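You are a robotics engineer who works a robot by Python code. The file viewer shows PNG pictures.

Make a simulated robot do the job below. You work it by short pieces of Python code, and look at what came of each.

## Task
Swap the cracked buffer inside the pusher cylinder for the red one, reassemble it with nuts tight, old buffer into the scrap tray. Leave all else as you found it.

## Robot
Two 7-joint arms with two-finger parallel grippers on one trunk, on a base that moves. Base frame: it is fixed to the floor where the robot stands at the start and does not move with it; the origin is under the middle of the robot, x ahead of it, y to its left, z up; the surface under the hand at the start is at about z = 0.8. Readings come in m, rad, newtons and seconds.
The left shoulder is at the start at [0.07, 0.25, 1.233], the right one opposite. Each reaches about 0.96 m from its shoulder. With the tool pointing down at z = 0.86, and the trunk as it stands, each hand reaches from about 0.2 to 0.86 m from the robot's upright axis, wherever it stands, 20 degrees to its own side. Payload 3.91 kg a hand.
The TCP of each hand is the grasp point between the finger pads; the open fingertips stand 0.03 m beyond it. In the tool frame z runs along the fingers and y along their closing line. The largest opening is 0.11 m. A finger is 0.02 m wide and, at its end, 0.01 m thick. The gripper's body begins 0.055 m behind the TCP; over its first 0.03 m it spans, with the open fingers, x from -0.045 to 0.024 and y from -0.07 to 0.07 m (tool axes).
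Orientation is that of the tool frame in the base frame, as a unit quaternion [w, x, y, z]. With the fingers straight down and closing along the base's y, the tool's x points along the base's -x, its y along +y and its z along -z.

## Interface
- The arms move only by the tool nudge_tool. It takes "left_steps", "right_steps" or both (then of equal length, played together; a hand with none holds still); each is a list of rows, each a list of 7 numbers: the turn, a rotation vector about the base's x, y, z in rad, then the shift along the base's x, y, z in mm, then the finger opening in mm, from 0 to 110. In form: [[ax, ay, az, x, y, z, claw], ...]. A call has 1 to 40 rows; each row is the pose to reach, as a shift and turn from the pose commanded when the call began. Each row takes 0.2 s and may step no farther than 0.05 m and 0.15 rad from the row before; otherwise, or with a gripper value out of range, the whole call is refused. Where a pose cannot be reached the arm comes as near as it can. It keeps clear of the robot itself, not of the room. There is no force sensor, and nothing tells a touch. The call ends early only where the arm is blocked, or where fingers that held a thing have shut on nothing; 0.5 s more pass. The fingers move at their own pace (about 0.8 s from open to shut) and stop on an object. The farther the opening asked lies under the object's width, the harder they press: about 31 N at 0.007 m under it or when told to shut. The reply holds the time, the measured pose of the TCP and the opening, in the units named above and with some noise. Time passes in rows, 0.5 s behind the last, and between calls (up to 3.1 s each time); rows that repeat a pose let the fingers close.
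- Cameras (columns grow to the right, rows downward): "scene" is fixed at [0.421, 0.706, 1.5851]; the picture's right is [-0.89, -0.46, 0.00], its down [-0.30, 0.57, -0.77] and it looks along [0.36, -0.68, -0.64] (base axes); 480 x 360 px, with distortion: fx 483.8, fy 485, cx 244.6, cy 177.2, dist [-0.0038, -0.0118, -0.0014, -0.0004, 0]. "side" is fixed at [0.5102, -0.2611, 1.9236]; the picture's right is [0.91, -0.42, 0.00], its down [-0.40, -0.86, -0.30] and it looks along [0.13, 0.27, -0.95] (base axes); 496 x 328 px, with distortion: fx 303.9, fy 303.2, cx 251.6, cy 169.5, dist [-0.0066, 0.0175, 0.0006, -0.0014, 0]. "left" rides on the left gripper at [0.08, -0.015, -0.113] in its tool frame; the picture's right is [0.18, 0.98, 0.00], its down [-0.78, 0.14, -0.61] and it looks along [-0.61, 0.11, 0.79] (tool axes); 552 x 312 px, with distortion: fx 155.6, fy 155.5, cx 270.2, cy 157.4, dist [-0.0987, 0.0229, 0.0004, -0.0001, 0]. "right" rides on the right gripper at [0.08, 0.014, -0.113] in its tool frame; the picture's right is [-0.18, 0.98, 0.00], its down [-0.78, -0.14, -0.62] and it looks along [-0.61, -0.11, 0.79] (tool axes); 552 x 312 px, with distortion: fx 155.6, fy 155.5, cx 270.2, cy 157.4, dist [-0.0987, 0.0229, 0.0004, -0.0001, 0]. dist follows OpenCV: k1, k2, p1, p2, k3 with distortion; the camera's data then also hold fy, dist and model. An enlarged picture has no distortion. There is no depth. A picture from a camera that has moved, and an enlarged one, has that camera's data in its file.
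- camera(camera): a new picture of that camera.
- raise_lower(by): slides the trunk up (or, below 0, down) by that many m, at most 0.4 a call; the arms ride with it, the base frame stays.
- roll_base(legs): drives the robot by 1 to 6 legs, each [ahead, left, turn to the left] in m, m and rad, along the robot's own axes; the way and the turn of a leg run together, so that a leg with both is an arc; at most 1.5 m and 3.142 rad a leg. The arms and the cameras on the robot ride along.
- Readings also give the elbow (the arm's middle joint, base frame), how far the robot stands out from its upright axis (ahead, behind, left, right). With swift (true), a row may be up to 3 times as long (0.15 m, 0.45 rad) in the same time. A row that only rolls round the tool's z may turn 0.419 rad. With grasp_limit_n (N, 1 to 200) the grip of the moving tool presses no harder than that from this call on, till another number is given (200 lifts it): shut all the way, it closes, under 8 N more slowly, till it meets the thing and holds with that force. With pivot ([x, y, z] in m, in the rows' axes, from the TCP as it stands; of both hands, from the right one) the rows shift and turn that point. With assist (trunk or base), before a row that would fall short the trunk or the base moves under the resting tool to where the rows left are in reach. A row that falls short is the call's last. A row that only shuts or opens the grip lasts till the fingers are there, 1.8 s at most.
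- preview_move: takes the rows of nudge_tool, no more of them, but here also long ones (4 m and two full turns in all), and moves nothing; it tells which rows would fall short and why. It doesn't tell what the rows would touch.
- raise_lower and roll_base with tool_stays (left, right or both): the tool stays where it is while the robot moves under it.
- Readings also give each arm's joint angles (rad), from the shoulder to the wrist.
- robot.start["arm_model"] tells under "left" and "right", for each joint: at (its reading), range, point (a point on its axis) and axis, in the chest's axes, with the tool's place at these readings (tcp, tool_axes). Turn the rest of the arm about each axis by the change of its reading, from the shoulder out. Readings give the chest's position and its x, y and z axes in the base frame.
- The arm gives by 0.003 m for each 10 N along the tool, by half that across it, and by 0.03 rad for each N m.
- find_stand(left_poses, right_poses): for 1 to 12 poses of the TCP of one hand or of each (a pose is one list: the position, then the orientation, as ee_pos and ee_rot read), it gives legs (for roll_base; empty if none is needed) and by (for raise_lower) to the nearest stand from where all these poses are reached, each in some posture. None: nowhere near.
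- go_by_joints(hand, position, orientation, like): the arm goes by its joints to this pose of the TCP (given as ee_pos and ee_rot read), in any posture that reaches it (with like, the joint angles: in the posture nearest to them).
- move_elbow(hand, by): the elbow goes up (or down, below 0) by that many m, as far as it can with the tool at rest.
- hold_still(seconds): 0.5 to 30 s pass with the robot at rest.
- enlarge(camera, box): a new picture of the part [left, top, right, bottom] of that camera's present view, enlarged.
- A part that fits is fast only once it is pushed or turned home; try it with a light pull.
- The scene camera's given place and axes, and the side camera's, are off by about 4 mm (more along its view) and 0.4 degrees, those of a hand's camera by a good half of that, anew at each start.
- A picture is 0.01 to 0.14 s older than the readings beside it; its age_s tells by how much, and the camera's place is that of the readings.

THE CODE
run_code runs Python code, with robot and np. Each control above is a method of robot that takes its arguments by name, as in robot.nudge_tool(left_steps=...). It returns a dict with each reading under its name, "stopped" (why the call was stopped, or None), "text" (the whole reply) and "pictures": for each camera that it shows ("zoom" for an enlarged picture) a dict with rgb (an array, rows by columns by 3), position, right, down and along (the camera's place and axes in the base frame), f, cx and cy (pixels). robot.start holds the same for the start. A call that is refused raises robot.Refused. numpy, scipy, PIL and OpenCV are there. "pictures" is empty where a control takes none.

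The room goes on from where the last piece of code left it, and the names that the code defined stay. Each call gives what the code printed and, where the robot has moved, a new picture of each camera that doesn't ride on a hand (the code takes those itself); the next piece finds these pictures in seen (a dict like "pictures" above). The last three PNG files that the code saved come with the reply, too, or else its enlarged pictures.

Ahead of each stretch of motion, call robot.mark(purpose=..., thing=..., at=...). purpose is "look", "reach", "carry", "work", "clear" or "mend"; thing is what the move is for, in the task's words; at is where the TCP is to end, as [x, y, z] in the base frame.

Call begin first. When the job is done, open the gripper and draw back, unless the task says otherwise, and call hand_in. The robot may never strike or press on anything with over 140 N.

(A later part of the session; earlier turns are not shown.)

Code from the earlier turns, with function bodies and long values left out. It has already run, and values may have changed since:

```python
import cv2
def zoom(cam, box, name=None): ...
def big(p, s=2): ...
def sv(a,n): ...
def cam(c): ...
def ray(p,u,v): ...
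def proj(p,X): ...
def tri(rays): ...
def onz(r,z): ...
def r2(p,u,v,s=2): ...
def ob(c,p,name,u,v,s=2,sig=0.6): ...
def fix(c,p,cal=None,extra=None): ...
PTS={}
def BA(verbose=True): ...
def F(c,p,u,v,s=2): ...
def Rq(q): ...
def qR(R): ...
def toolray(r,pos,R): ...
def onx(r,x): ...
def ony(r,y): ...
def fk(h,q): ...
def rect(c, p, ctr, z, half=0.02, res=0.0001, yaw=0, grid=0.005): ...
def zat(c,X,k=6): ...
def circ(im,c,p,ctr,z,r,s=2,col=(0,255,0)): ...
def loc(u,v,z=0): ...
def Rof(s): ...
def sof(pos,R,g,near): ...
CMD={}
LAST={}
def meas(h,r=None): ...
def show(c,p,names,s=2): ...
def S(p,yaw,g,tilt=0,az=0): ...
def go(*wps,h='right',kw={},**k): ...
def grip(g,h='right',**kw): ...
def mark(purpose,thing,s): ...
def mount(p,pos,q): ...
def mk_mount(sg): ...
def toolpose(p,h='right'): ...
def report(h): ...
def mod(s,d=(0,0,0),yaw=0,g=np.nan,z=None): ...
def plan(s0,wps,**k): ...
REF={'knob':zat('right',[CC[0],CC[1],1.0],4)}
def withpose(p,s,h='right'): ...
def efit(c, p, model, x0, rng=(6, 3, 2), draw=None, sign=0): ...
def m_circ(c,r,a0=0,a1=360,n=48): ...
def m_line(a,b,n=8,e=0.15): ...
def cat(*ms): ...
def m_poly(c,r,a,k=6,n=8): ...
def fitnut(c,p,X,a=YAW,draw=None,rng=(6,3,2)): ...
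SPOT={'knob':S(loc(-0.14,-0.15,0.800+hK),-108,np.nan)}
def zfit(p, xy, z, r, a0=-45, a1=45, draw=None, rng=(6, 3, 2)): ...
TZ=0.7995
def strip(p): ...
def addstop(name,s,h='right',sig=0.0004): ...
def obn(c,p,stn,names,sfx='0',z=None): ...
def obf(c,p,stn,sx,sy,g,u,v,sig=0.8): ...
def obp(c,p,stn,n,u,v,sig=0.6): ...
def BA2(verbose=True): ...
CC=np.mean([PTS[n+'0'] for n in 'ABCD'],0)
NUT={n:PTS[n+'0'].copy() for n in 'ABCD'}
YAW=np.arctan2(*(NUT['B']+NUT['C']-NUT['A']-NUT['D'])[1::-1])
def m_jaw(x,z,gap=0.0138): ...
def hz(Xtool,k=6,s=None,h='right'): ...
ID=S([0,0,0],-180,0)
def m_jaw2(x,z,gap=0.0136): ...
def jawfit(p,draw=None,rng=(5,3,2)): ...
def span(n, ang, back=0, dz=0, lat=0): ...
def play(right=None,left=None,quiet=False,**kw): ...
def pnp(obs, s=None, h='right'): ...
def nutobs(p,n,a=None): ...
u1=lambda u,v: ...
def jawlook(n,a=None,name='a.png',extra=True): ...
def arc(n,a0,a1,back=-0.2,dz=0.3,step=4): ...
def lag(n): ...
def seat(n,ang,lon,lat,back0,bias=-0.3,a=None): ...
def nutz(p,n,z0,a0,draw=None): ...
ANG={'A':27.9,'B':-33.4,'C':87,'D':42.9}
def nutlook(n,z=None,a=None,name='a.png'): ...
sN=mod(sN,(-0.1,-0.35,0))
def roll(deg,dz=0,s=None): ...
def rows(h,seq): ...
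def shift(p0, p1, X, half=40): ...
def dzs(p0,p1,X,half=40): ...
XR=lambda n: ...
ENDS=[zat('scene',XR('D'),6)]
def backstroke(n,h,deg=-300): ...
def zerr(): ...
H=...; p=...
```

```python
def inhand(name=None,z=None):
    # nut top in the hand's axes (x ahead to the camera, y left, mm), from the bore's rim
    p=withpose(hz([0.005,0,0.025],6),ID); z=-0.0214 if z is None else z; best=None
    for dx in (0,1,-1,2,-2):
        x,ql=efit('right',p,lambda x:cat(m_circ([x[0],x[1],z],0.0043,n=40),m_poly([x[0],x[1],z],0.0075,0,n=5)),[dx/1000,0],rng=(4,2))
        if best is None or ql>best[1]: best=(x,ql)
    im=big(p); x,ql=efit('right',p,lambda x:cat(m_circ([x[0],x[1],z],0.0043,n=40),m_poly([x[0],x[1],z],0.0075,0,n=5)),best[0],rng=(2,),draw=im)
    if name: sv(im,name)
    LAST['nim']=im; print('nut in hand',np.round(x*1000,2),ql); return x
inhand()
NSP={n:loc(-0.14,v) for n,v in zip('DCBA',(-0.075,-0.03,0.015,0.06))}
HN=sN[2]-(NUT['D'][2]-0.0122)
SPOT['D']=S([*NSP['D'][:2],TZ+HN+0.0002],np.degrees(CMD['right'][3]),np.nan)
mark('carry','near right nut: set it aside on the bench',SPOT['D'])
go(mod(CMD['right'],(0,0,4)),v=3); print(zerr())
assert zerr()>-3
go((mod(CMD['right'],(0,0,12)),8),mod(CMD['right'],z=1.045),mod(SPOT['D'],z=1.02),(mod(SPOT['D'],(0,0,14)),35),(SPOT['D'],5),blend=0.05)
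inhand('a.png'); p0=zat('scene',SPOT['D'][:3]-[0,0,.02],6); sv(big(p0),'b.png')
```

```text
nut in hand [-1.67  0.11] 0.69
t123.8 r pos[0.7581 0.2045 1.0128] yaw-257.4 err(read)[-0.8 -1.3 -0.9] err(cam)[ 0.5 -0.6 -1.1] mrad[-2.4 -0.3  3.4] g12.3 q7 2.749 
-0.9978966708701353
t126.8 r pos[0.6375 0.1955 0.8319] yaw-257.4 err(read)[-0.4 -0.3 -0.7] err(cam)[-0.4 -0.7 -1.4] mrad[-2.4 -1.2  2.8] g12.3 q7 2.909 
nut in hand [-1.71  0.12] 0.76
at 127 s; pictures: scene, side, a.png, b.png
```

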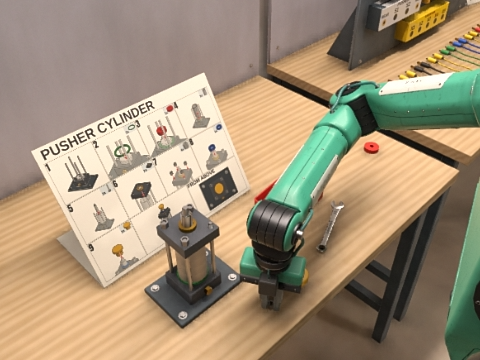

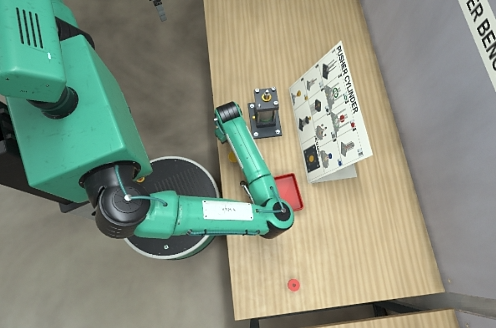

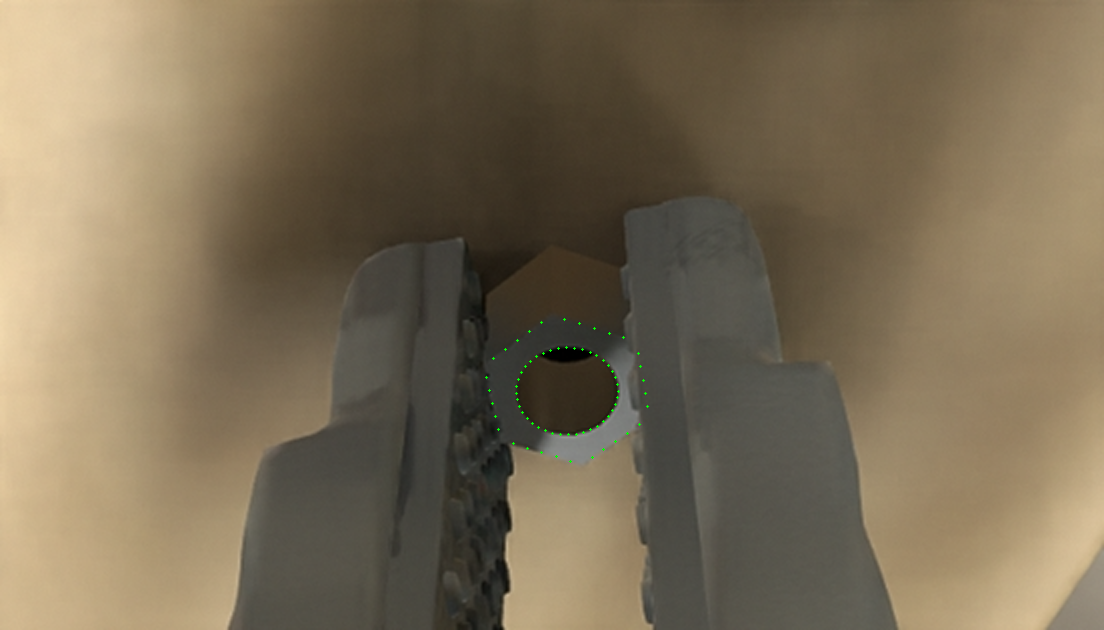

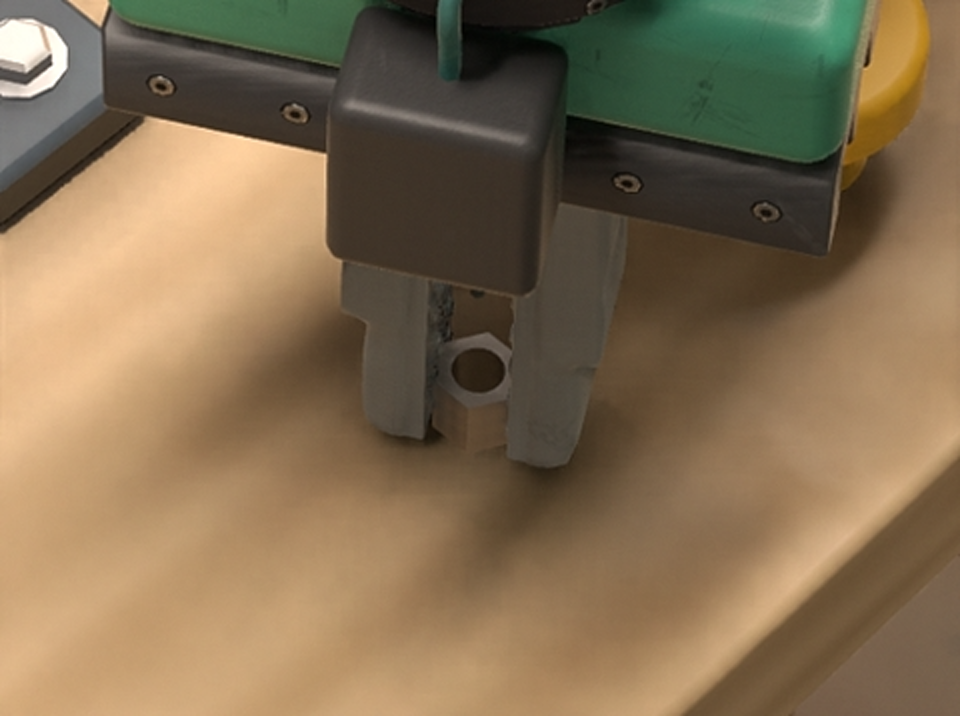

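```python
mark('clear','near right nut',mod(SPOT['D'],(0,0,40)))
grip(21); inhand()
def reachnut(n,yaw):
    global sN
    sN=S([NUT[n][0],NUT[n][1],1.0048],yaw,np.nan)
    mark('reach',NAME[n],sN)
    c=CMD['right']; mid=mod(c,z=1.045); mid[3]=c[3]*0.45+sN[3]*0.55
    go((mod(c,(0,0,20)),20),mid,mod(sN,z=1.064),(mod(sN,(0,0,14),g=19.5),22),(sN,8),blend=0.03)
NAME={'A':'near left nut','B':'far left nut','C':'far right nut','D':'near right nut'}
reachnut('C',ANG['C']-300)
o,a,ql=nutlook('C')
sv(big(zat('scene',NSP['D']+[0,0,0.8],4)),'b.png'); sv(big(zat('scene',NUT['D'],6)),'c.png')
```

```text
t127.4 r pos[0.6388 0.1958 0.8328] yaw-257.4 err(read)[-0.5  0.1 -0.6] err(cam)[ 0.9 -0.4 -0.6] mrad[-1.1 -3.2  4.2] g21.1 q7 2.909 
nut in hand [-1.21  0.07] 0.9
t130.9 r pos[0.8118 0.189  1.0045] yaw-213.6 err(read)[-1.5  0.9 -1.8] err(cam)[-1.   1.6 -0.3] mrad[0.6 1.  0.7] g21.1 q7 1.822 
nut C off [ 0.64 -0.86] ang 86.8 q 1.0
at 131 s; pictures: scene, side, a.png, b.png, c.png
```

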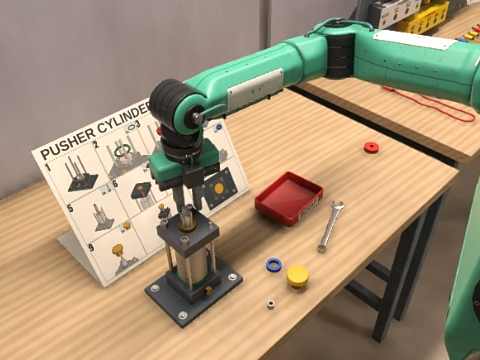

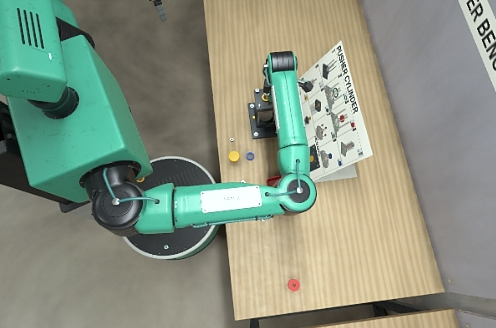

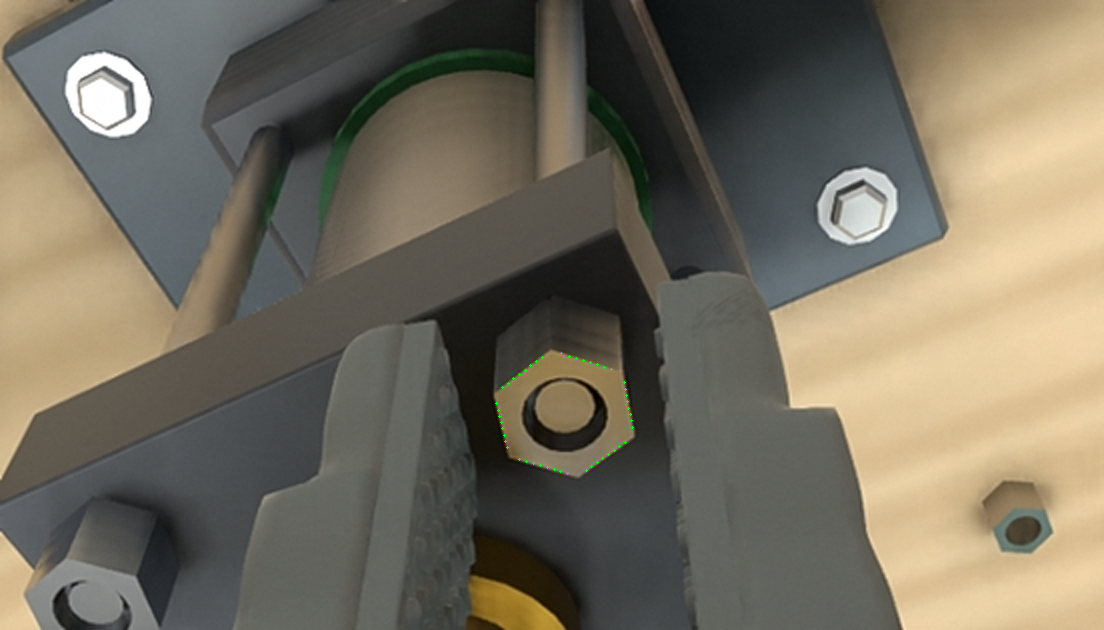

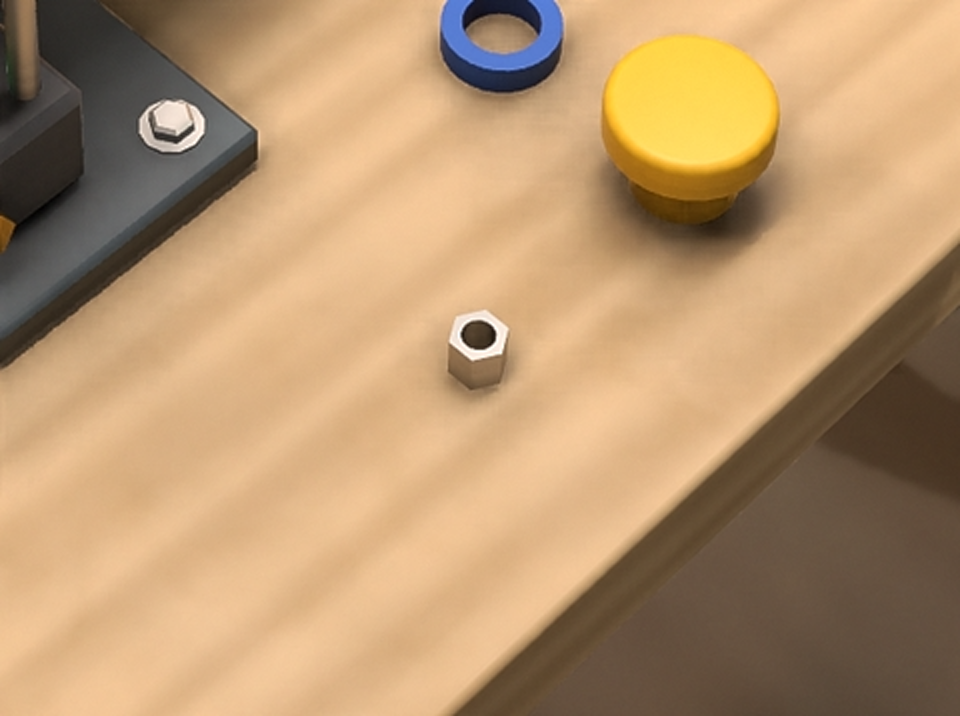

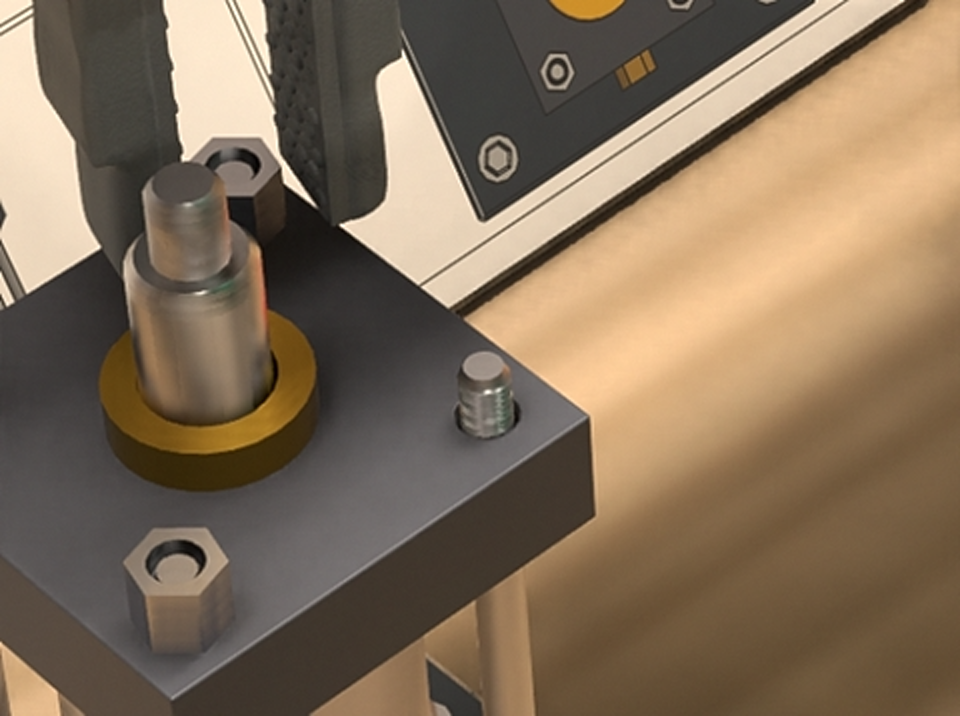

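```python
def unscrew(n,o):
    global sN
    sN=mod(sN,(0.8*o[0],0.8*o[1],0))
    mark('work',NAME[n]+': unscrew it',sN)
    play(right=[mod(sN,g=CMD['right'][6]),mod(sN,g=0)])
    H=0.15
    for k in range(5):
        deg=45-np.degrees(CMD['right'][3]); rise=deg/360*1.25
        play(right=roll(deg,rise+(3.5 if k==4 else 0.3)),quiet=k<4); H+=rise
        if k==4: break
        backstroke(n,H)
        z=nutz(zat('scene',NUT[n],6),n,NUT[n][2]+H/1000,45); print(' height',z,'expected',round(H,2))
        if z[3]>0.55 and abs(z[0]-H)>0.5: raise RuntimeError('nut did not follow')
        grip(0,quiet=True)
    print('zerr',zerr())
    if zerr()<-3: raise RuntimeError('still on the thread')
    inhand()
    SPOT[n]=S([*NSP[n][:2],TZ+HN-0.0004],-78,np.nan)
    mark('carry',NAME[n]+': set it aside on the bench',SPOT[n])
    c=CMD['right']
    go((mod(c,(0,0,12)),8),mod(c,z=1.075),mod(SPOT[n],z=1.06,yaw=45),(mod(SPOT[n],(0,0,14)),35),(SPOT[n],5),blend=0.035)
    inhand(); mark('clear',NAME[n],mod(SPOT[n],(0,0,40)))
    grip(20); inhand()
unscrew('C',o)
reachnut('B',ANG['B']-180)
o,a,ql=nutlook('B')
sv(big(zat('scene',NSP['C']+[0,0,0.8],4)),'b.png')
```

```text
t131.5 r pos[0.8134 0.1874 1.0042] yaw-213.4 err(read)[-1.   0.4 -1.8] err(cam)[ 0.1  0.6 -0.6] mrad[3.  5.2 2.9] g12.2 q7 1.817 
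 height (np.float64(1.04), np.float64(46.5), np.float64(0.24), 0.6) expected 1.05
 height (np.float64(2.07), np.float64(44.7), np.float64(0.21), 0.62) expected 2.09
 height (np.float64(3.12), np.float64(45.1), np.float64(0.17), 0.56) expected 3.13
 height (np.float64(4.16), np.float64(44.8), np.float64(0.17), 0.6) expected 4.17
t165.4 r pos[0.8123 0.1862 1.0122] yaw45.1 err(read)[-1.1 -0.6 -1.8] err(cam)[-1.  -0.5 -1.3] mrad[ 1.9  2.4 -1. ] g12.1 q7 -2.681 
zerr -1.576895914645382
nut in hand [0.15 0.1 ] 0.81
t170.1 r pos[0.6512 0.239  0.8333] yaw-77.8 err(read)[-1.9  0.3 -0.1] err(cam)[-0.7 -0.   0.6] mrad[ 3.8  1.  -0.3] g12.1 q7 -0.133 
nut in hand [0.08 0.11] 0.73
t170.6 r pos[0.6518 0.2396 0.8307] yaw-77.7 err(read)[-1.6  0.9  0.2] err(cam)[-0.1  0.7 -2. ] mrad[ 5.  -1.8  1.2] g20.3 q7 -0.133 
nut in hand [-0.99  0.37] 0.69
t175.3 r pos[0.8314 0.2427 1.003 ] yaw-212.8 err(read)[-0.1 -0.9 -1.2] err(cam)[ 0.5  0.2 -1.8] mrad[ 0.9 -1.2  2.3] g20.3 q7 1.792 
nut B off [-0.88  0.68] ang -32.4 q 0.62
at 175 s; pictures: scene, side, a.png, b.png
```

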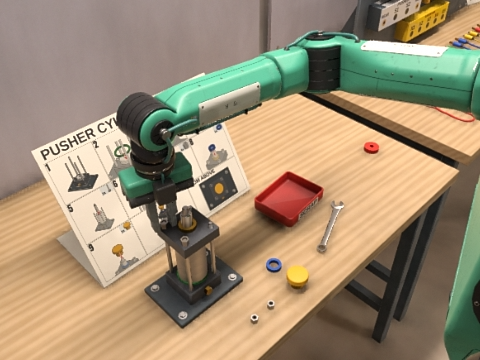

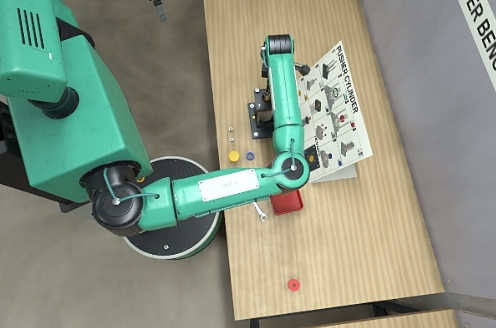

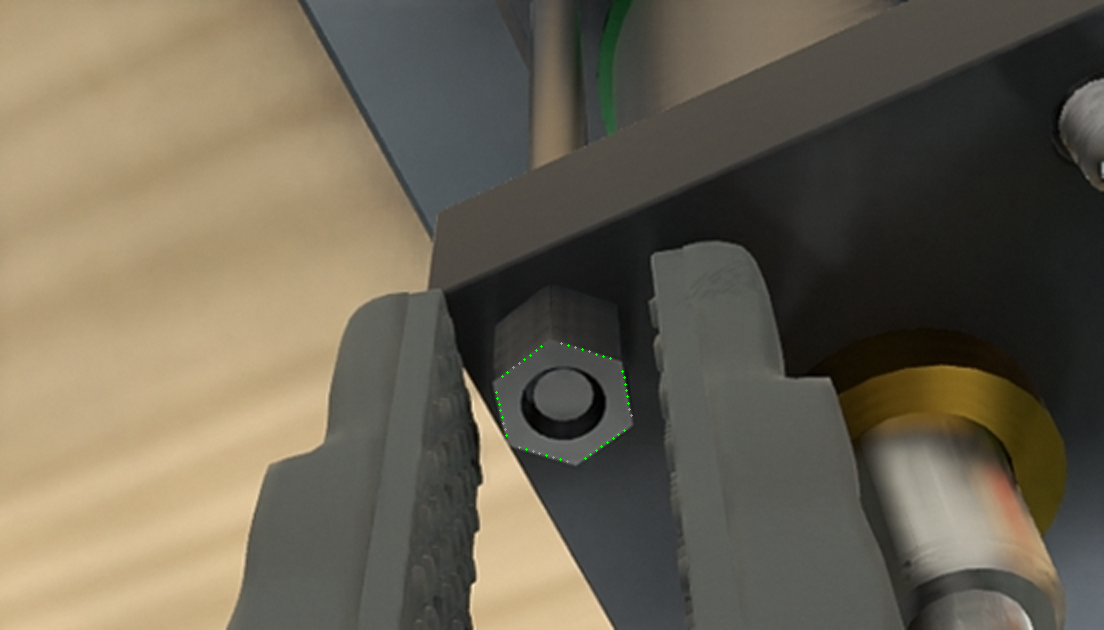

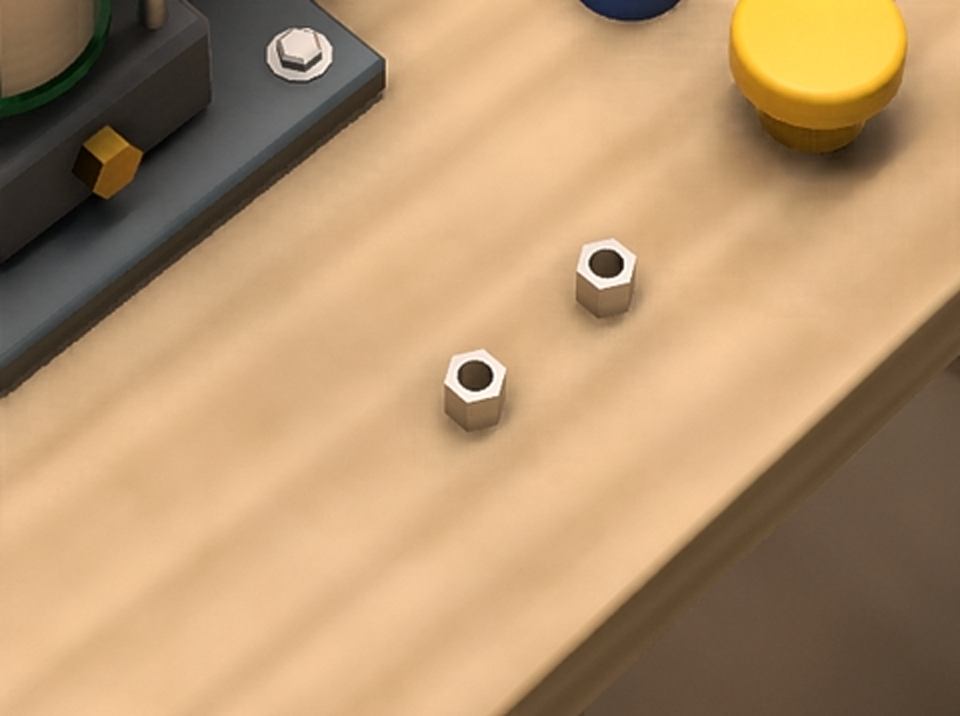

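```python
unscrew('B',o*0.5)
reachnut('A',ANG['A']-240)
o,a,ql=nutlook('A')
sv(big(zat('scene',NSP['C']+[0,0,0.8],4)),'b.png')
```

```text
t176.0 r pos[0.8312 0.2427 1.0033] yaw-212.9 err(read)[-0.  -1.1 -0.9] err(cam)[ 0.6 -0.  -1.5] mrad[ 0.8 -1.4  1.8] g12.4 q7 1.794 
 height (np.float64(0.98), np.float64(46.2), np.float64(0.09), 0.75) expected 1.05
 height (np.float64(2.05), np.float64(45.4), np.float64(0.1), 0.6) expected 2.09
 height (np.float64(0.71), np.float64(44.4), np.float64(1.37), 0.5) expected 3.13
 height (np.float64(4.12), np.float64(46.1), np.float64(0.1), 0.58) expected 4.17
t209.9 r pos[0.8309 0.2419 1.0114] yaw45.1 err(read)[-1.6 -0.5 -2.4] err(cam)[ 0.4 -0.8 -2.1] mrad[ 1.8 -5.4  1.8] g12.3 q7 -2.693 
zerr -2.2473473448507697
nut in hand [-0.12  0.1 ] 0.83
t214.5 r pos[0.6661 0.2825 0.8325] yaw-77.7 err(read)[-0.5 -0.2 -0. ] err(cam)[ 0.2  0.8 -0.3] mrad[ 6.  -5.7  3.1] g12.3 q7 -0.157 
nut in hand [-0.18  0.08] 0.79
t215.1 r pos[0.6654 0.2822 0.8306] yaw-78.2 err(read)[ 0.1  0.4 -1.7] err(cam)[-0.5  0.5 -2.2] mrad[-2.8 -4.6  2.3] g19.9 q7 -0.15 
nut in hand [-0.9   0.63] 0.44
t219.9 r pos[0.7764 0.2597 1.0039] yaw-211.7 err(read)[-0.7 -0.4 -1.8] err(cam)[ 0.6 -0.8 -0.9] mrad[3.4 2.3 1.7] g19.9 q7 1.922 
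nut A off [-0.97  0.35] ang 27.6 q 0.65
at 220 s; pictures: scene, side, a.png, b.png
```

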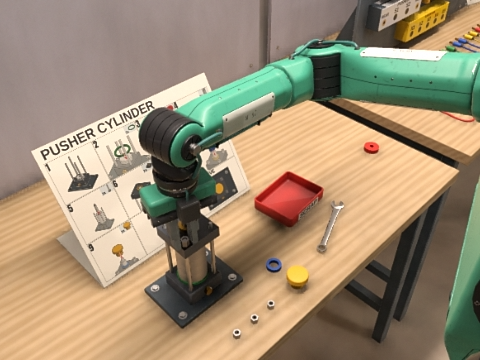

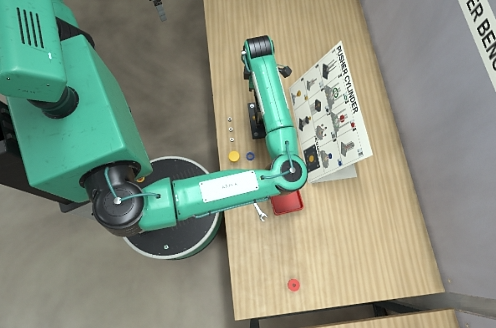

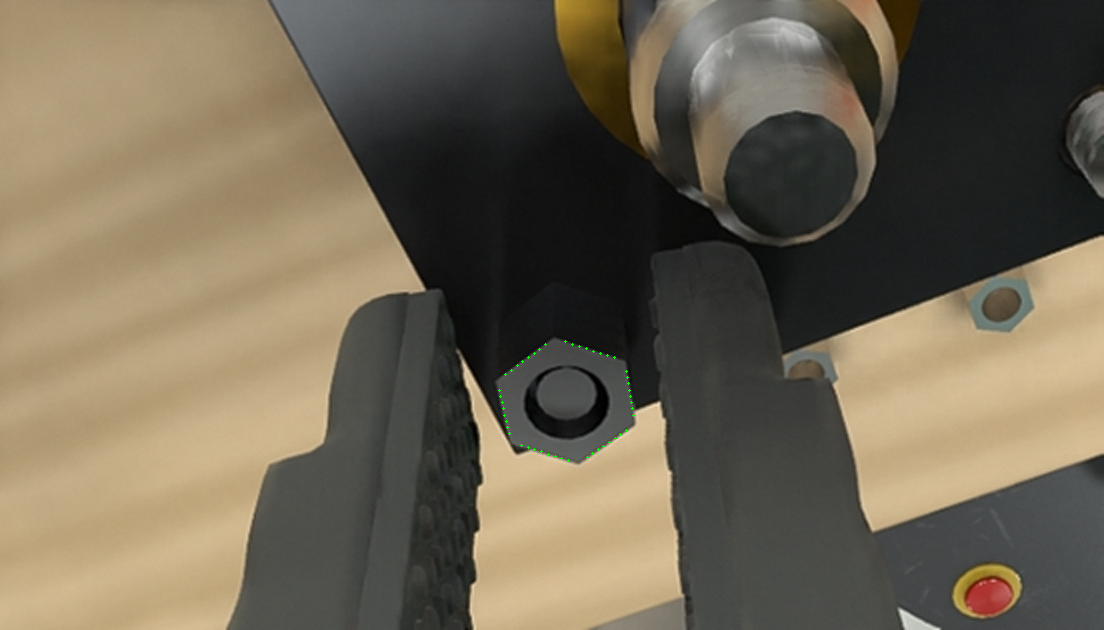

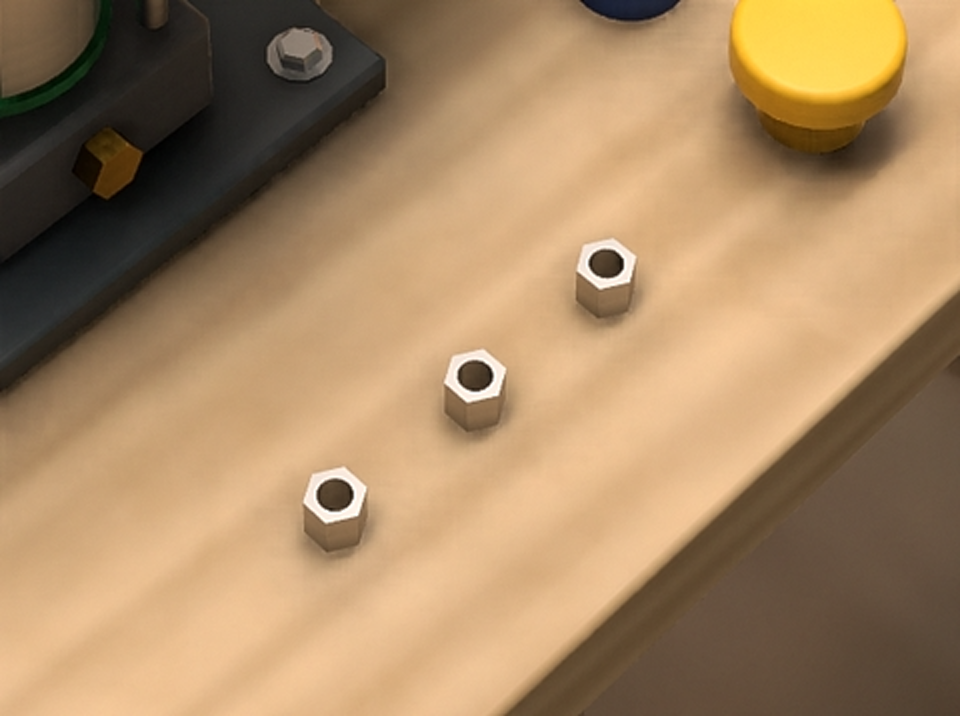

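```python
unscrew('A',o*0.5)
S15=zat('scene',[CC[0],CC[1],0.98],5); sv(big(S15),'a.png')
def m_cap(x,z=0.9708,h=0.0395): return m_poly([x[0],x[1],z],h*2**.5,x[2]+np.pi/4,k=4,n=30)
x,ql=efit('scene',S15,lambda x:m_cap(x,h=x[3]),[CC[0],CC[1],YAW,0.0395]); print('cap',(x[:2]-CC[:2])*1000,np.degrees(x[2]),x[3],ql)
for n in 'ABCD': print(n,zfit(S15,NUT[n],0.9815,0.003,-180,180))
sC=S([CC[0],CC[1],0.9845],-108.1,np.nan)
mark('reach','cap',sC)
c=CMD['right']
go((mod(c,(0,0,20)),20),mod(c,z=1.06,yaw=-12,g=45),mod(sC,z=1.08,g=98),(mod(sC,(0,0,25)),25),(sC,12),blend=0.04)
R15=hz([0.02,0,0.015],2.5); sv(big(R15),'b.png')
x,ql=efit('right',R15,lambda x:m_cap(x),[CC[0],CC[1],YAW]); print('cap from hand',(x[:2]-CC[:2])*1000,np.degrees(x[2]),ql)
```

```text
t220.6 r pos[0.7759 0.2596 1.0041] yaw-211.7 err(read)[-0.9  0.1 -2.4] err(cam)[ 0.5 -1.1 -0.7] mrad[3.  1.7 2. ] g12.3 q7 1.923 
 height (np.float64(0.89), np.float64(45.1), np.float64(0.05), 0.77) expected 1.04
 height (np.float64(1.95), np.float64(45.5), np.float64(0.0), 0.83) expected 2.08
 height (np.float64(2.99), np.float64(45.5), np.float64(-0.01), 0.88) expected 3.13
 height (np.float64(4.02), np.float64(45.7), np.float64(-0.01), 0.92) expected 4.17
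t254.1 r pos[0.7746 0.2616 1.0113] yaw45.2 err(read)[-0.5  0.1 -2.4] err(cam)[-0.7  1.  -2.2] mrad[ 2.8 -4.4  0.8] g12.0 q7 -2.536 
zerr -2.2861798776088182
nut in hand [-0.13  0.14] 0.77
t258.7 r pos[0.6794 0.3259 0.831 ] yaw-77.8 err(read)[-0.8  1.3 -0.4] err(cam)[-0.4  1.4 -1.7] mrad[ 3.6 -4.3  2.1] g12.0 q7 -0.178 
nut in hand [-0.17  0.16] 0.74
t259.3 r pos[0.6802 0.3247 0.8305] yaw-77.8 err(read)[ 0.3 -1.7 -1.6] err(cam)[ 0.3  0.2 -2.2] mrad[ 3.7 -6.2  1.8] g20.4 q7 -0.18 
nut in hand [-0.31  0.69] 0.43
cap [ 0.135  -0.0921] -18.027092622087864 0.03980071857501931 0.74
A (array([0.0001, 0.9814]), 1.0)
B (array([0.0002, 0.9814]), 0.9)
C (array([0.0001, 0.9815]), 0.71)
D (array([0.0001, 0.9814]), 0.65)
t262.8 r pos[0.7931 0.2231 0.9816] yaw-107.9 err(read)[-1.4 -0.7 -2.9] err(cam)[-1.2 -0.8 -2.9] mrad[ 2.7 -0.4  2.4] g98.5 q7 0.058 
cap from hand [ 1.2336 -0.1998] -18.255995162695264 0.47
at 263 s; pictures: scene, side, a.png, b.png
```

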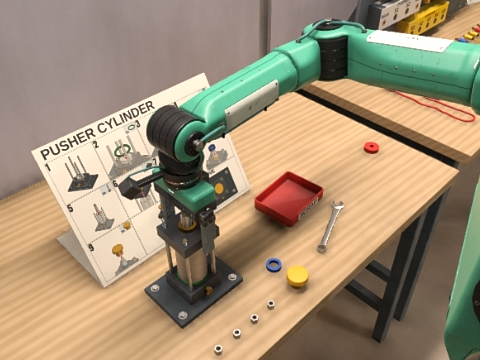

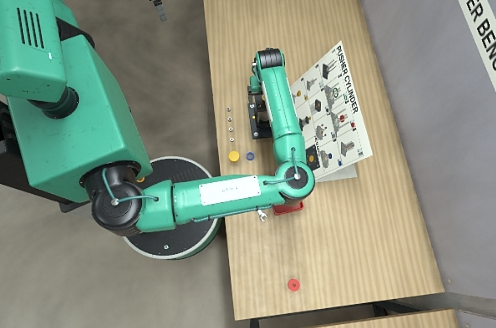

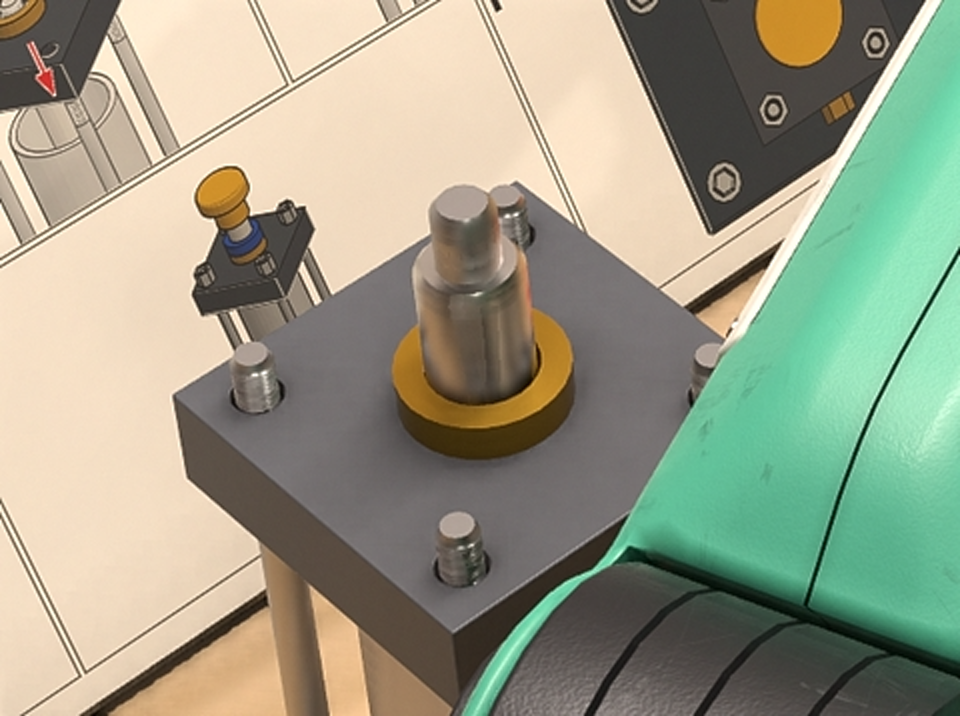

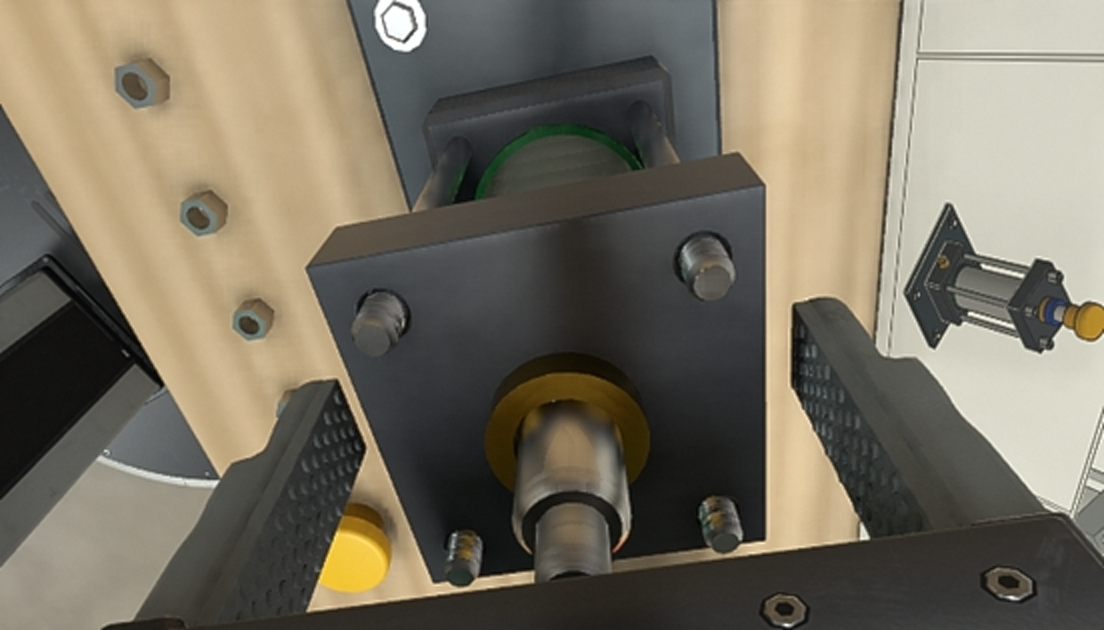

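```python
CAPC={'A':loc(-.0398,.0398,.9708),'B':loc(.0398,.0398,.9708),'C':loc(.0398,-.0398,.9708),'D':loc(-.0398,-.0398,.9708)}
e=pnp([(R15,CAPC['A'],u1(306,267)),(R15,CAPC['B'],u1(764,185)),(R15,CAPC['C'],u1(765,540)),(R15,CAPC['D'],u1(433,584)),(R15,PTS['boltA'],u1(398,20))])
sC=mod(sC,(-e[0]*700,-e[1]*700,0))
play(right=[mod(sC,g=98),mod(sC,g=0)])
REF['cap']=hz([0.02,0,0.015],2.5); REF['capS']=zat('scene',[CC[0],CC[1],0.98],5)
SPOT['cap']=S(loc(-0.09,0.17,TZ+sC[2]-0.950),-108.1,np.nan)
mark('carry','cap: lift it off and set it aside on the bench',SPOT['cap'])
go(mod(sC,(0,0,12)),v=4)
assert zerr()>-5
go(mod(sC,(0,0,90)),v=10)
sv(big(zat('scene',[CC[0],CC[1],1.0],3.5)),'a.png'); p=hz([0.02,0,0.015],2.5); sv(np.vstack([big(REF['cap']),big(p)]),'b.png')
sv(big(zat('left',[CC[0],CC[1],1.0],4)),'c.png')
```

```text
pnp [-0.54 -0.55 -2.29  4.23 -1.5   0.43] rms 0.89
t264.0 r pos[0.7945 0.2242 0.9812] yaw-108.0 err(read)[-0.3 -0.5 -1.5] err(cam)[-0.2 -0.1 -3.3] mrad[ 0.9 -3.6  1.5] g79.6 q7 0.056 
t265.2 r pos[0.7953 0.2252 0.9954] yaw-107.9 err(read)[-0.3 -0.4 -1.9] err(cam)[ 0.7  0.9 -1.1] mrad[ 2.7 -3.8  2. ] g79.6 q7 0.058 
t267.3 r pos[0.794  0.2237 1.0714] yaw-107.9 err(read)[-0.2 -0.1 -0.8] err(cam)[-0.6 -0.7 -3.1] mrad[ 2.7 -0.9  4.8] g79.6 q7 0.066
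at 267 s; pictures: scene, side, a.png, b.png, c.png
```

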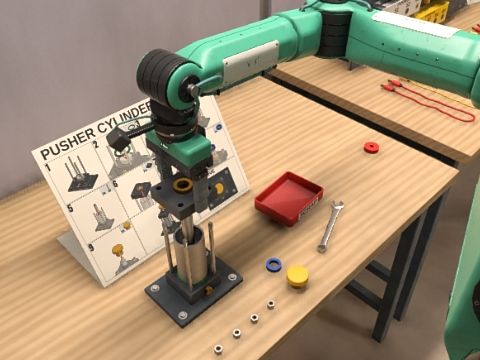

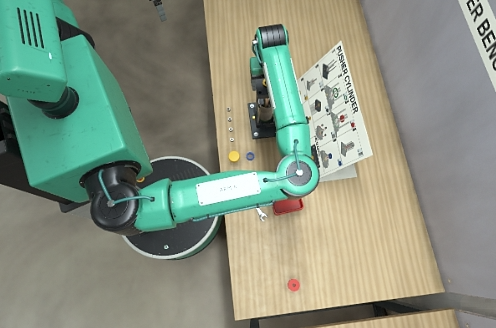

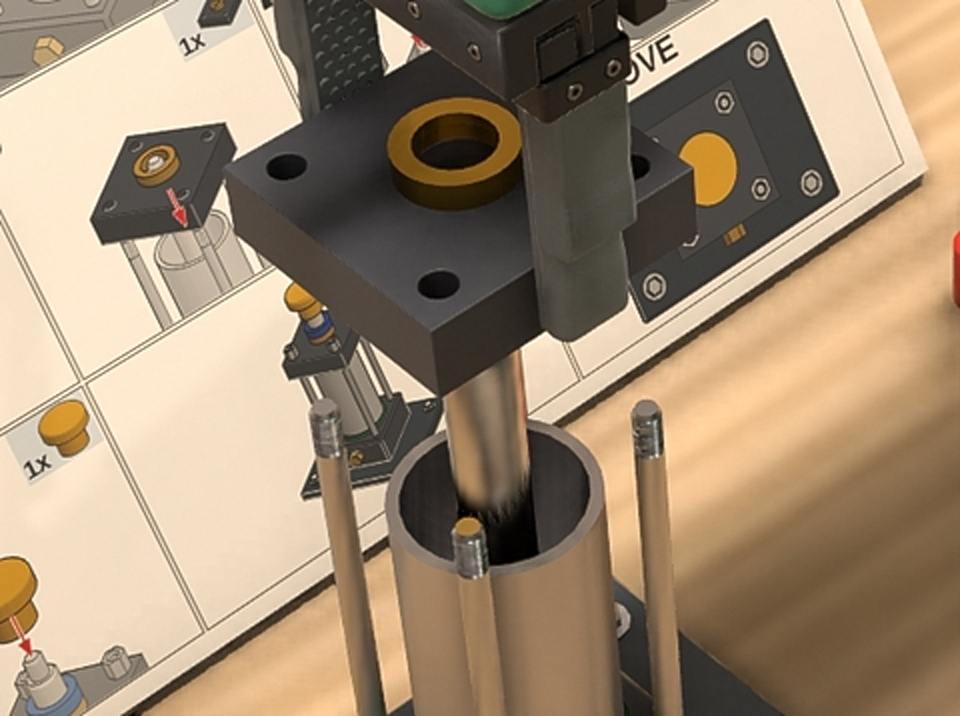

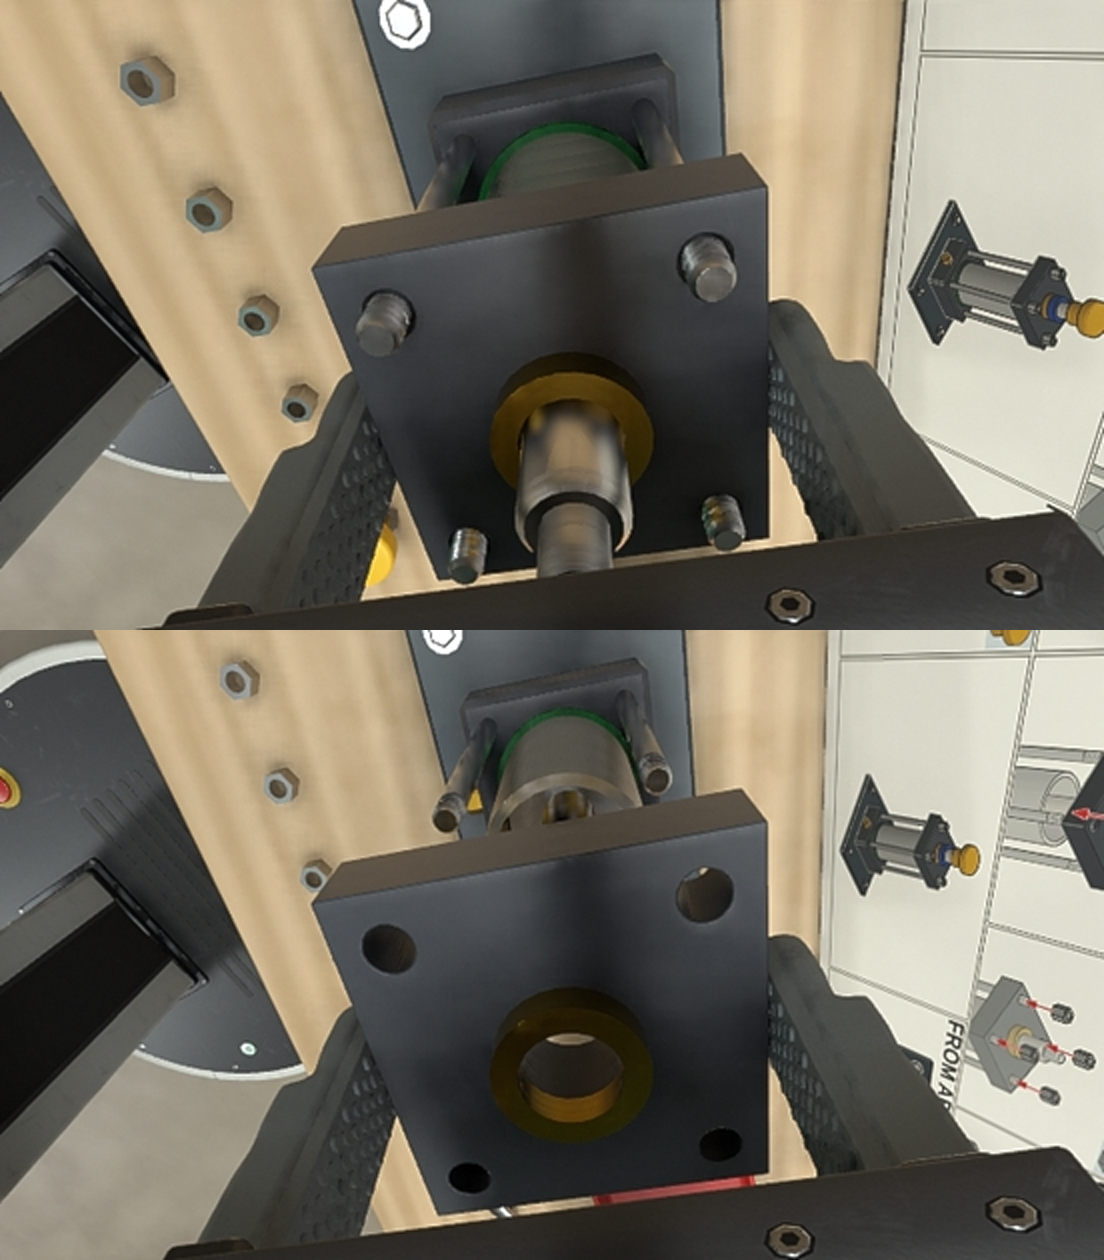

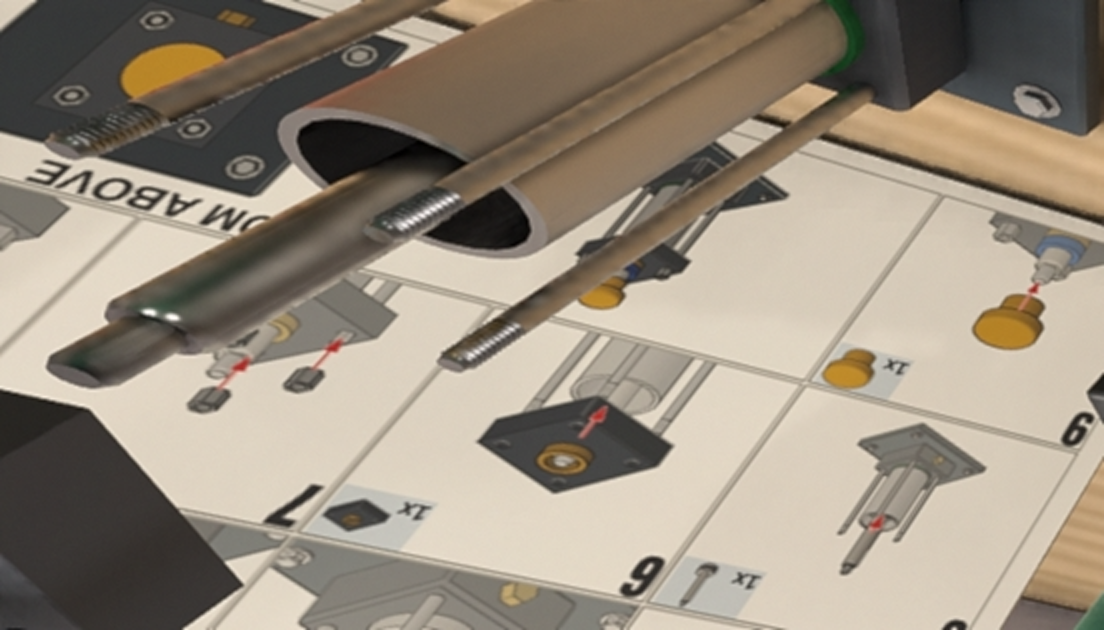

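```python
q=withpose(p,ID); zc=0.9708-(sC[2]-0.0023)
x,ql=efit('right',q,lambda x:m_circ([x[0],x[1],zc+0.0082],x[2]),[0,0,0.011]); print('bore top',x*1000,ql)
o_,d_=F('right',q,571,1044-630); 
ts=np.linspace(0.1,0.2,2001); P=o_+d_*ts[:,None]; rr=np.linalg.norm(P[:,:2]-x[:2],axis=1); i=np.where((rr[:-1]<x[2])&(rr[1:]>=x[2]))[0]; print('bore bottom below cap top',(zc-P[i,2])*1000)
S16=zat('scene',[CC[0],CC[1],0.96],6); im=big(S16)
print('tube outer',efit('scene',S16,lambda x:m_circ([x[0],x[1],0.950],x[2]),[CC[0],CC[1],0.0278],draw=im),'inner',efit('scene',S16,lambda x:m_circ([x[0],x[1],0.950],x[2]),[CC[0],CC[1],0.0245],draw=im))
sv(im,'a.png')
L16=zat('left',[CC[0],CC[1],0.985],4); sv(big(L16),'b.png')
CMD['right'][2]-=0.0008; sC[2]-=0.0008; SPOT['cap'][2]=TZ+sC[2]-0.0012-0.950
go(mod(SPOT['cap'],z=1.07),(mod(SPOT['cap'],(0,0,25)),30),(mod(SPOT['cap'],(0,0,8)),8),blend=0.09)
sv(big(zat('left',SPOT['cap'][:3]-[0,0,.02],4)),'c.png')
```

```text
bore top [-0.2138  0.0629 10.4874] 0.79
bore bottom below cap top [21.4241]
tube outer (array([0.7938, 0.2247, 0.0284]), 0.79) inner (array([0.7938, 0.2246, 0.0247]), 0.81)
t270.8 r pos[0.7616 0.414  0.8387] yaw-107.9 err(read)[-2.   1.2 -1.5] err(cam)[ 0.1  0.4 -1.3] mrad[ 3.2 -2.5  3.3] g79.6 q7 0.091
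at 271 s; pictures: scene, side, a.png, b.png, c.png
```

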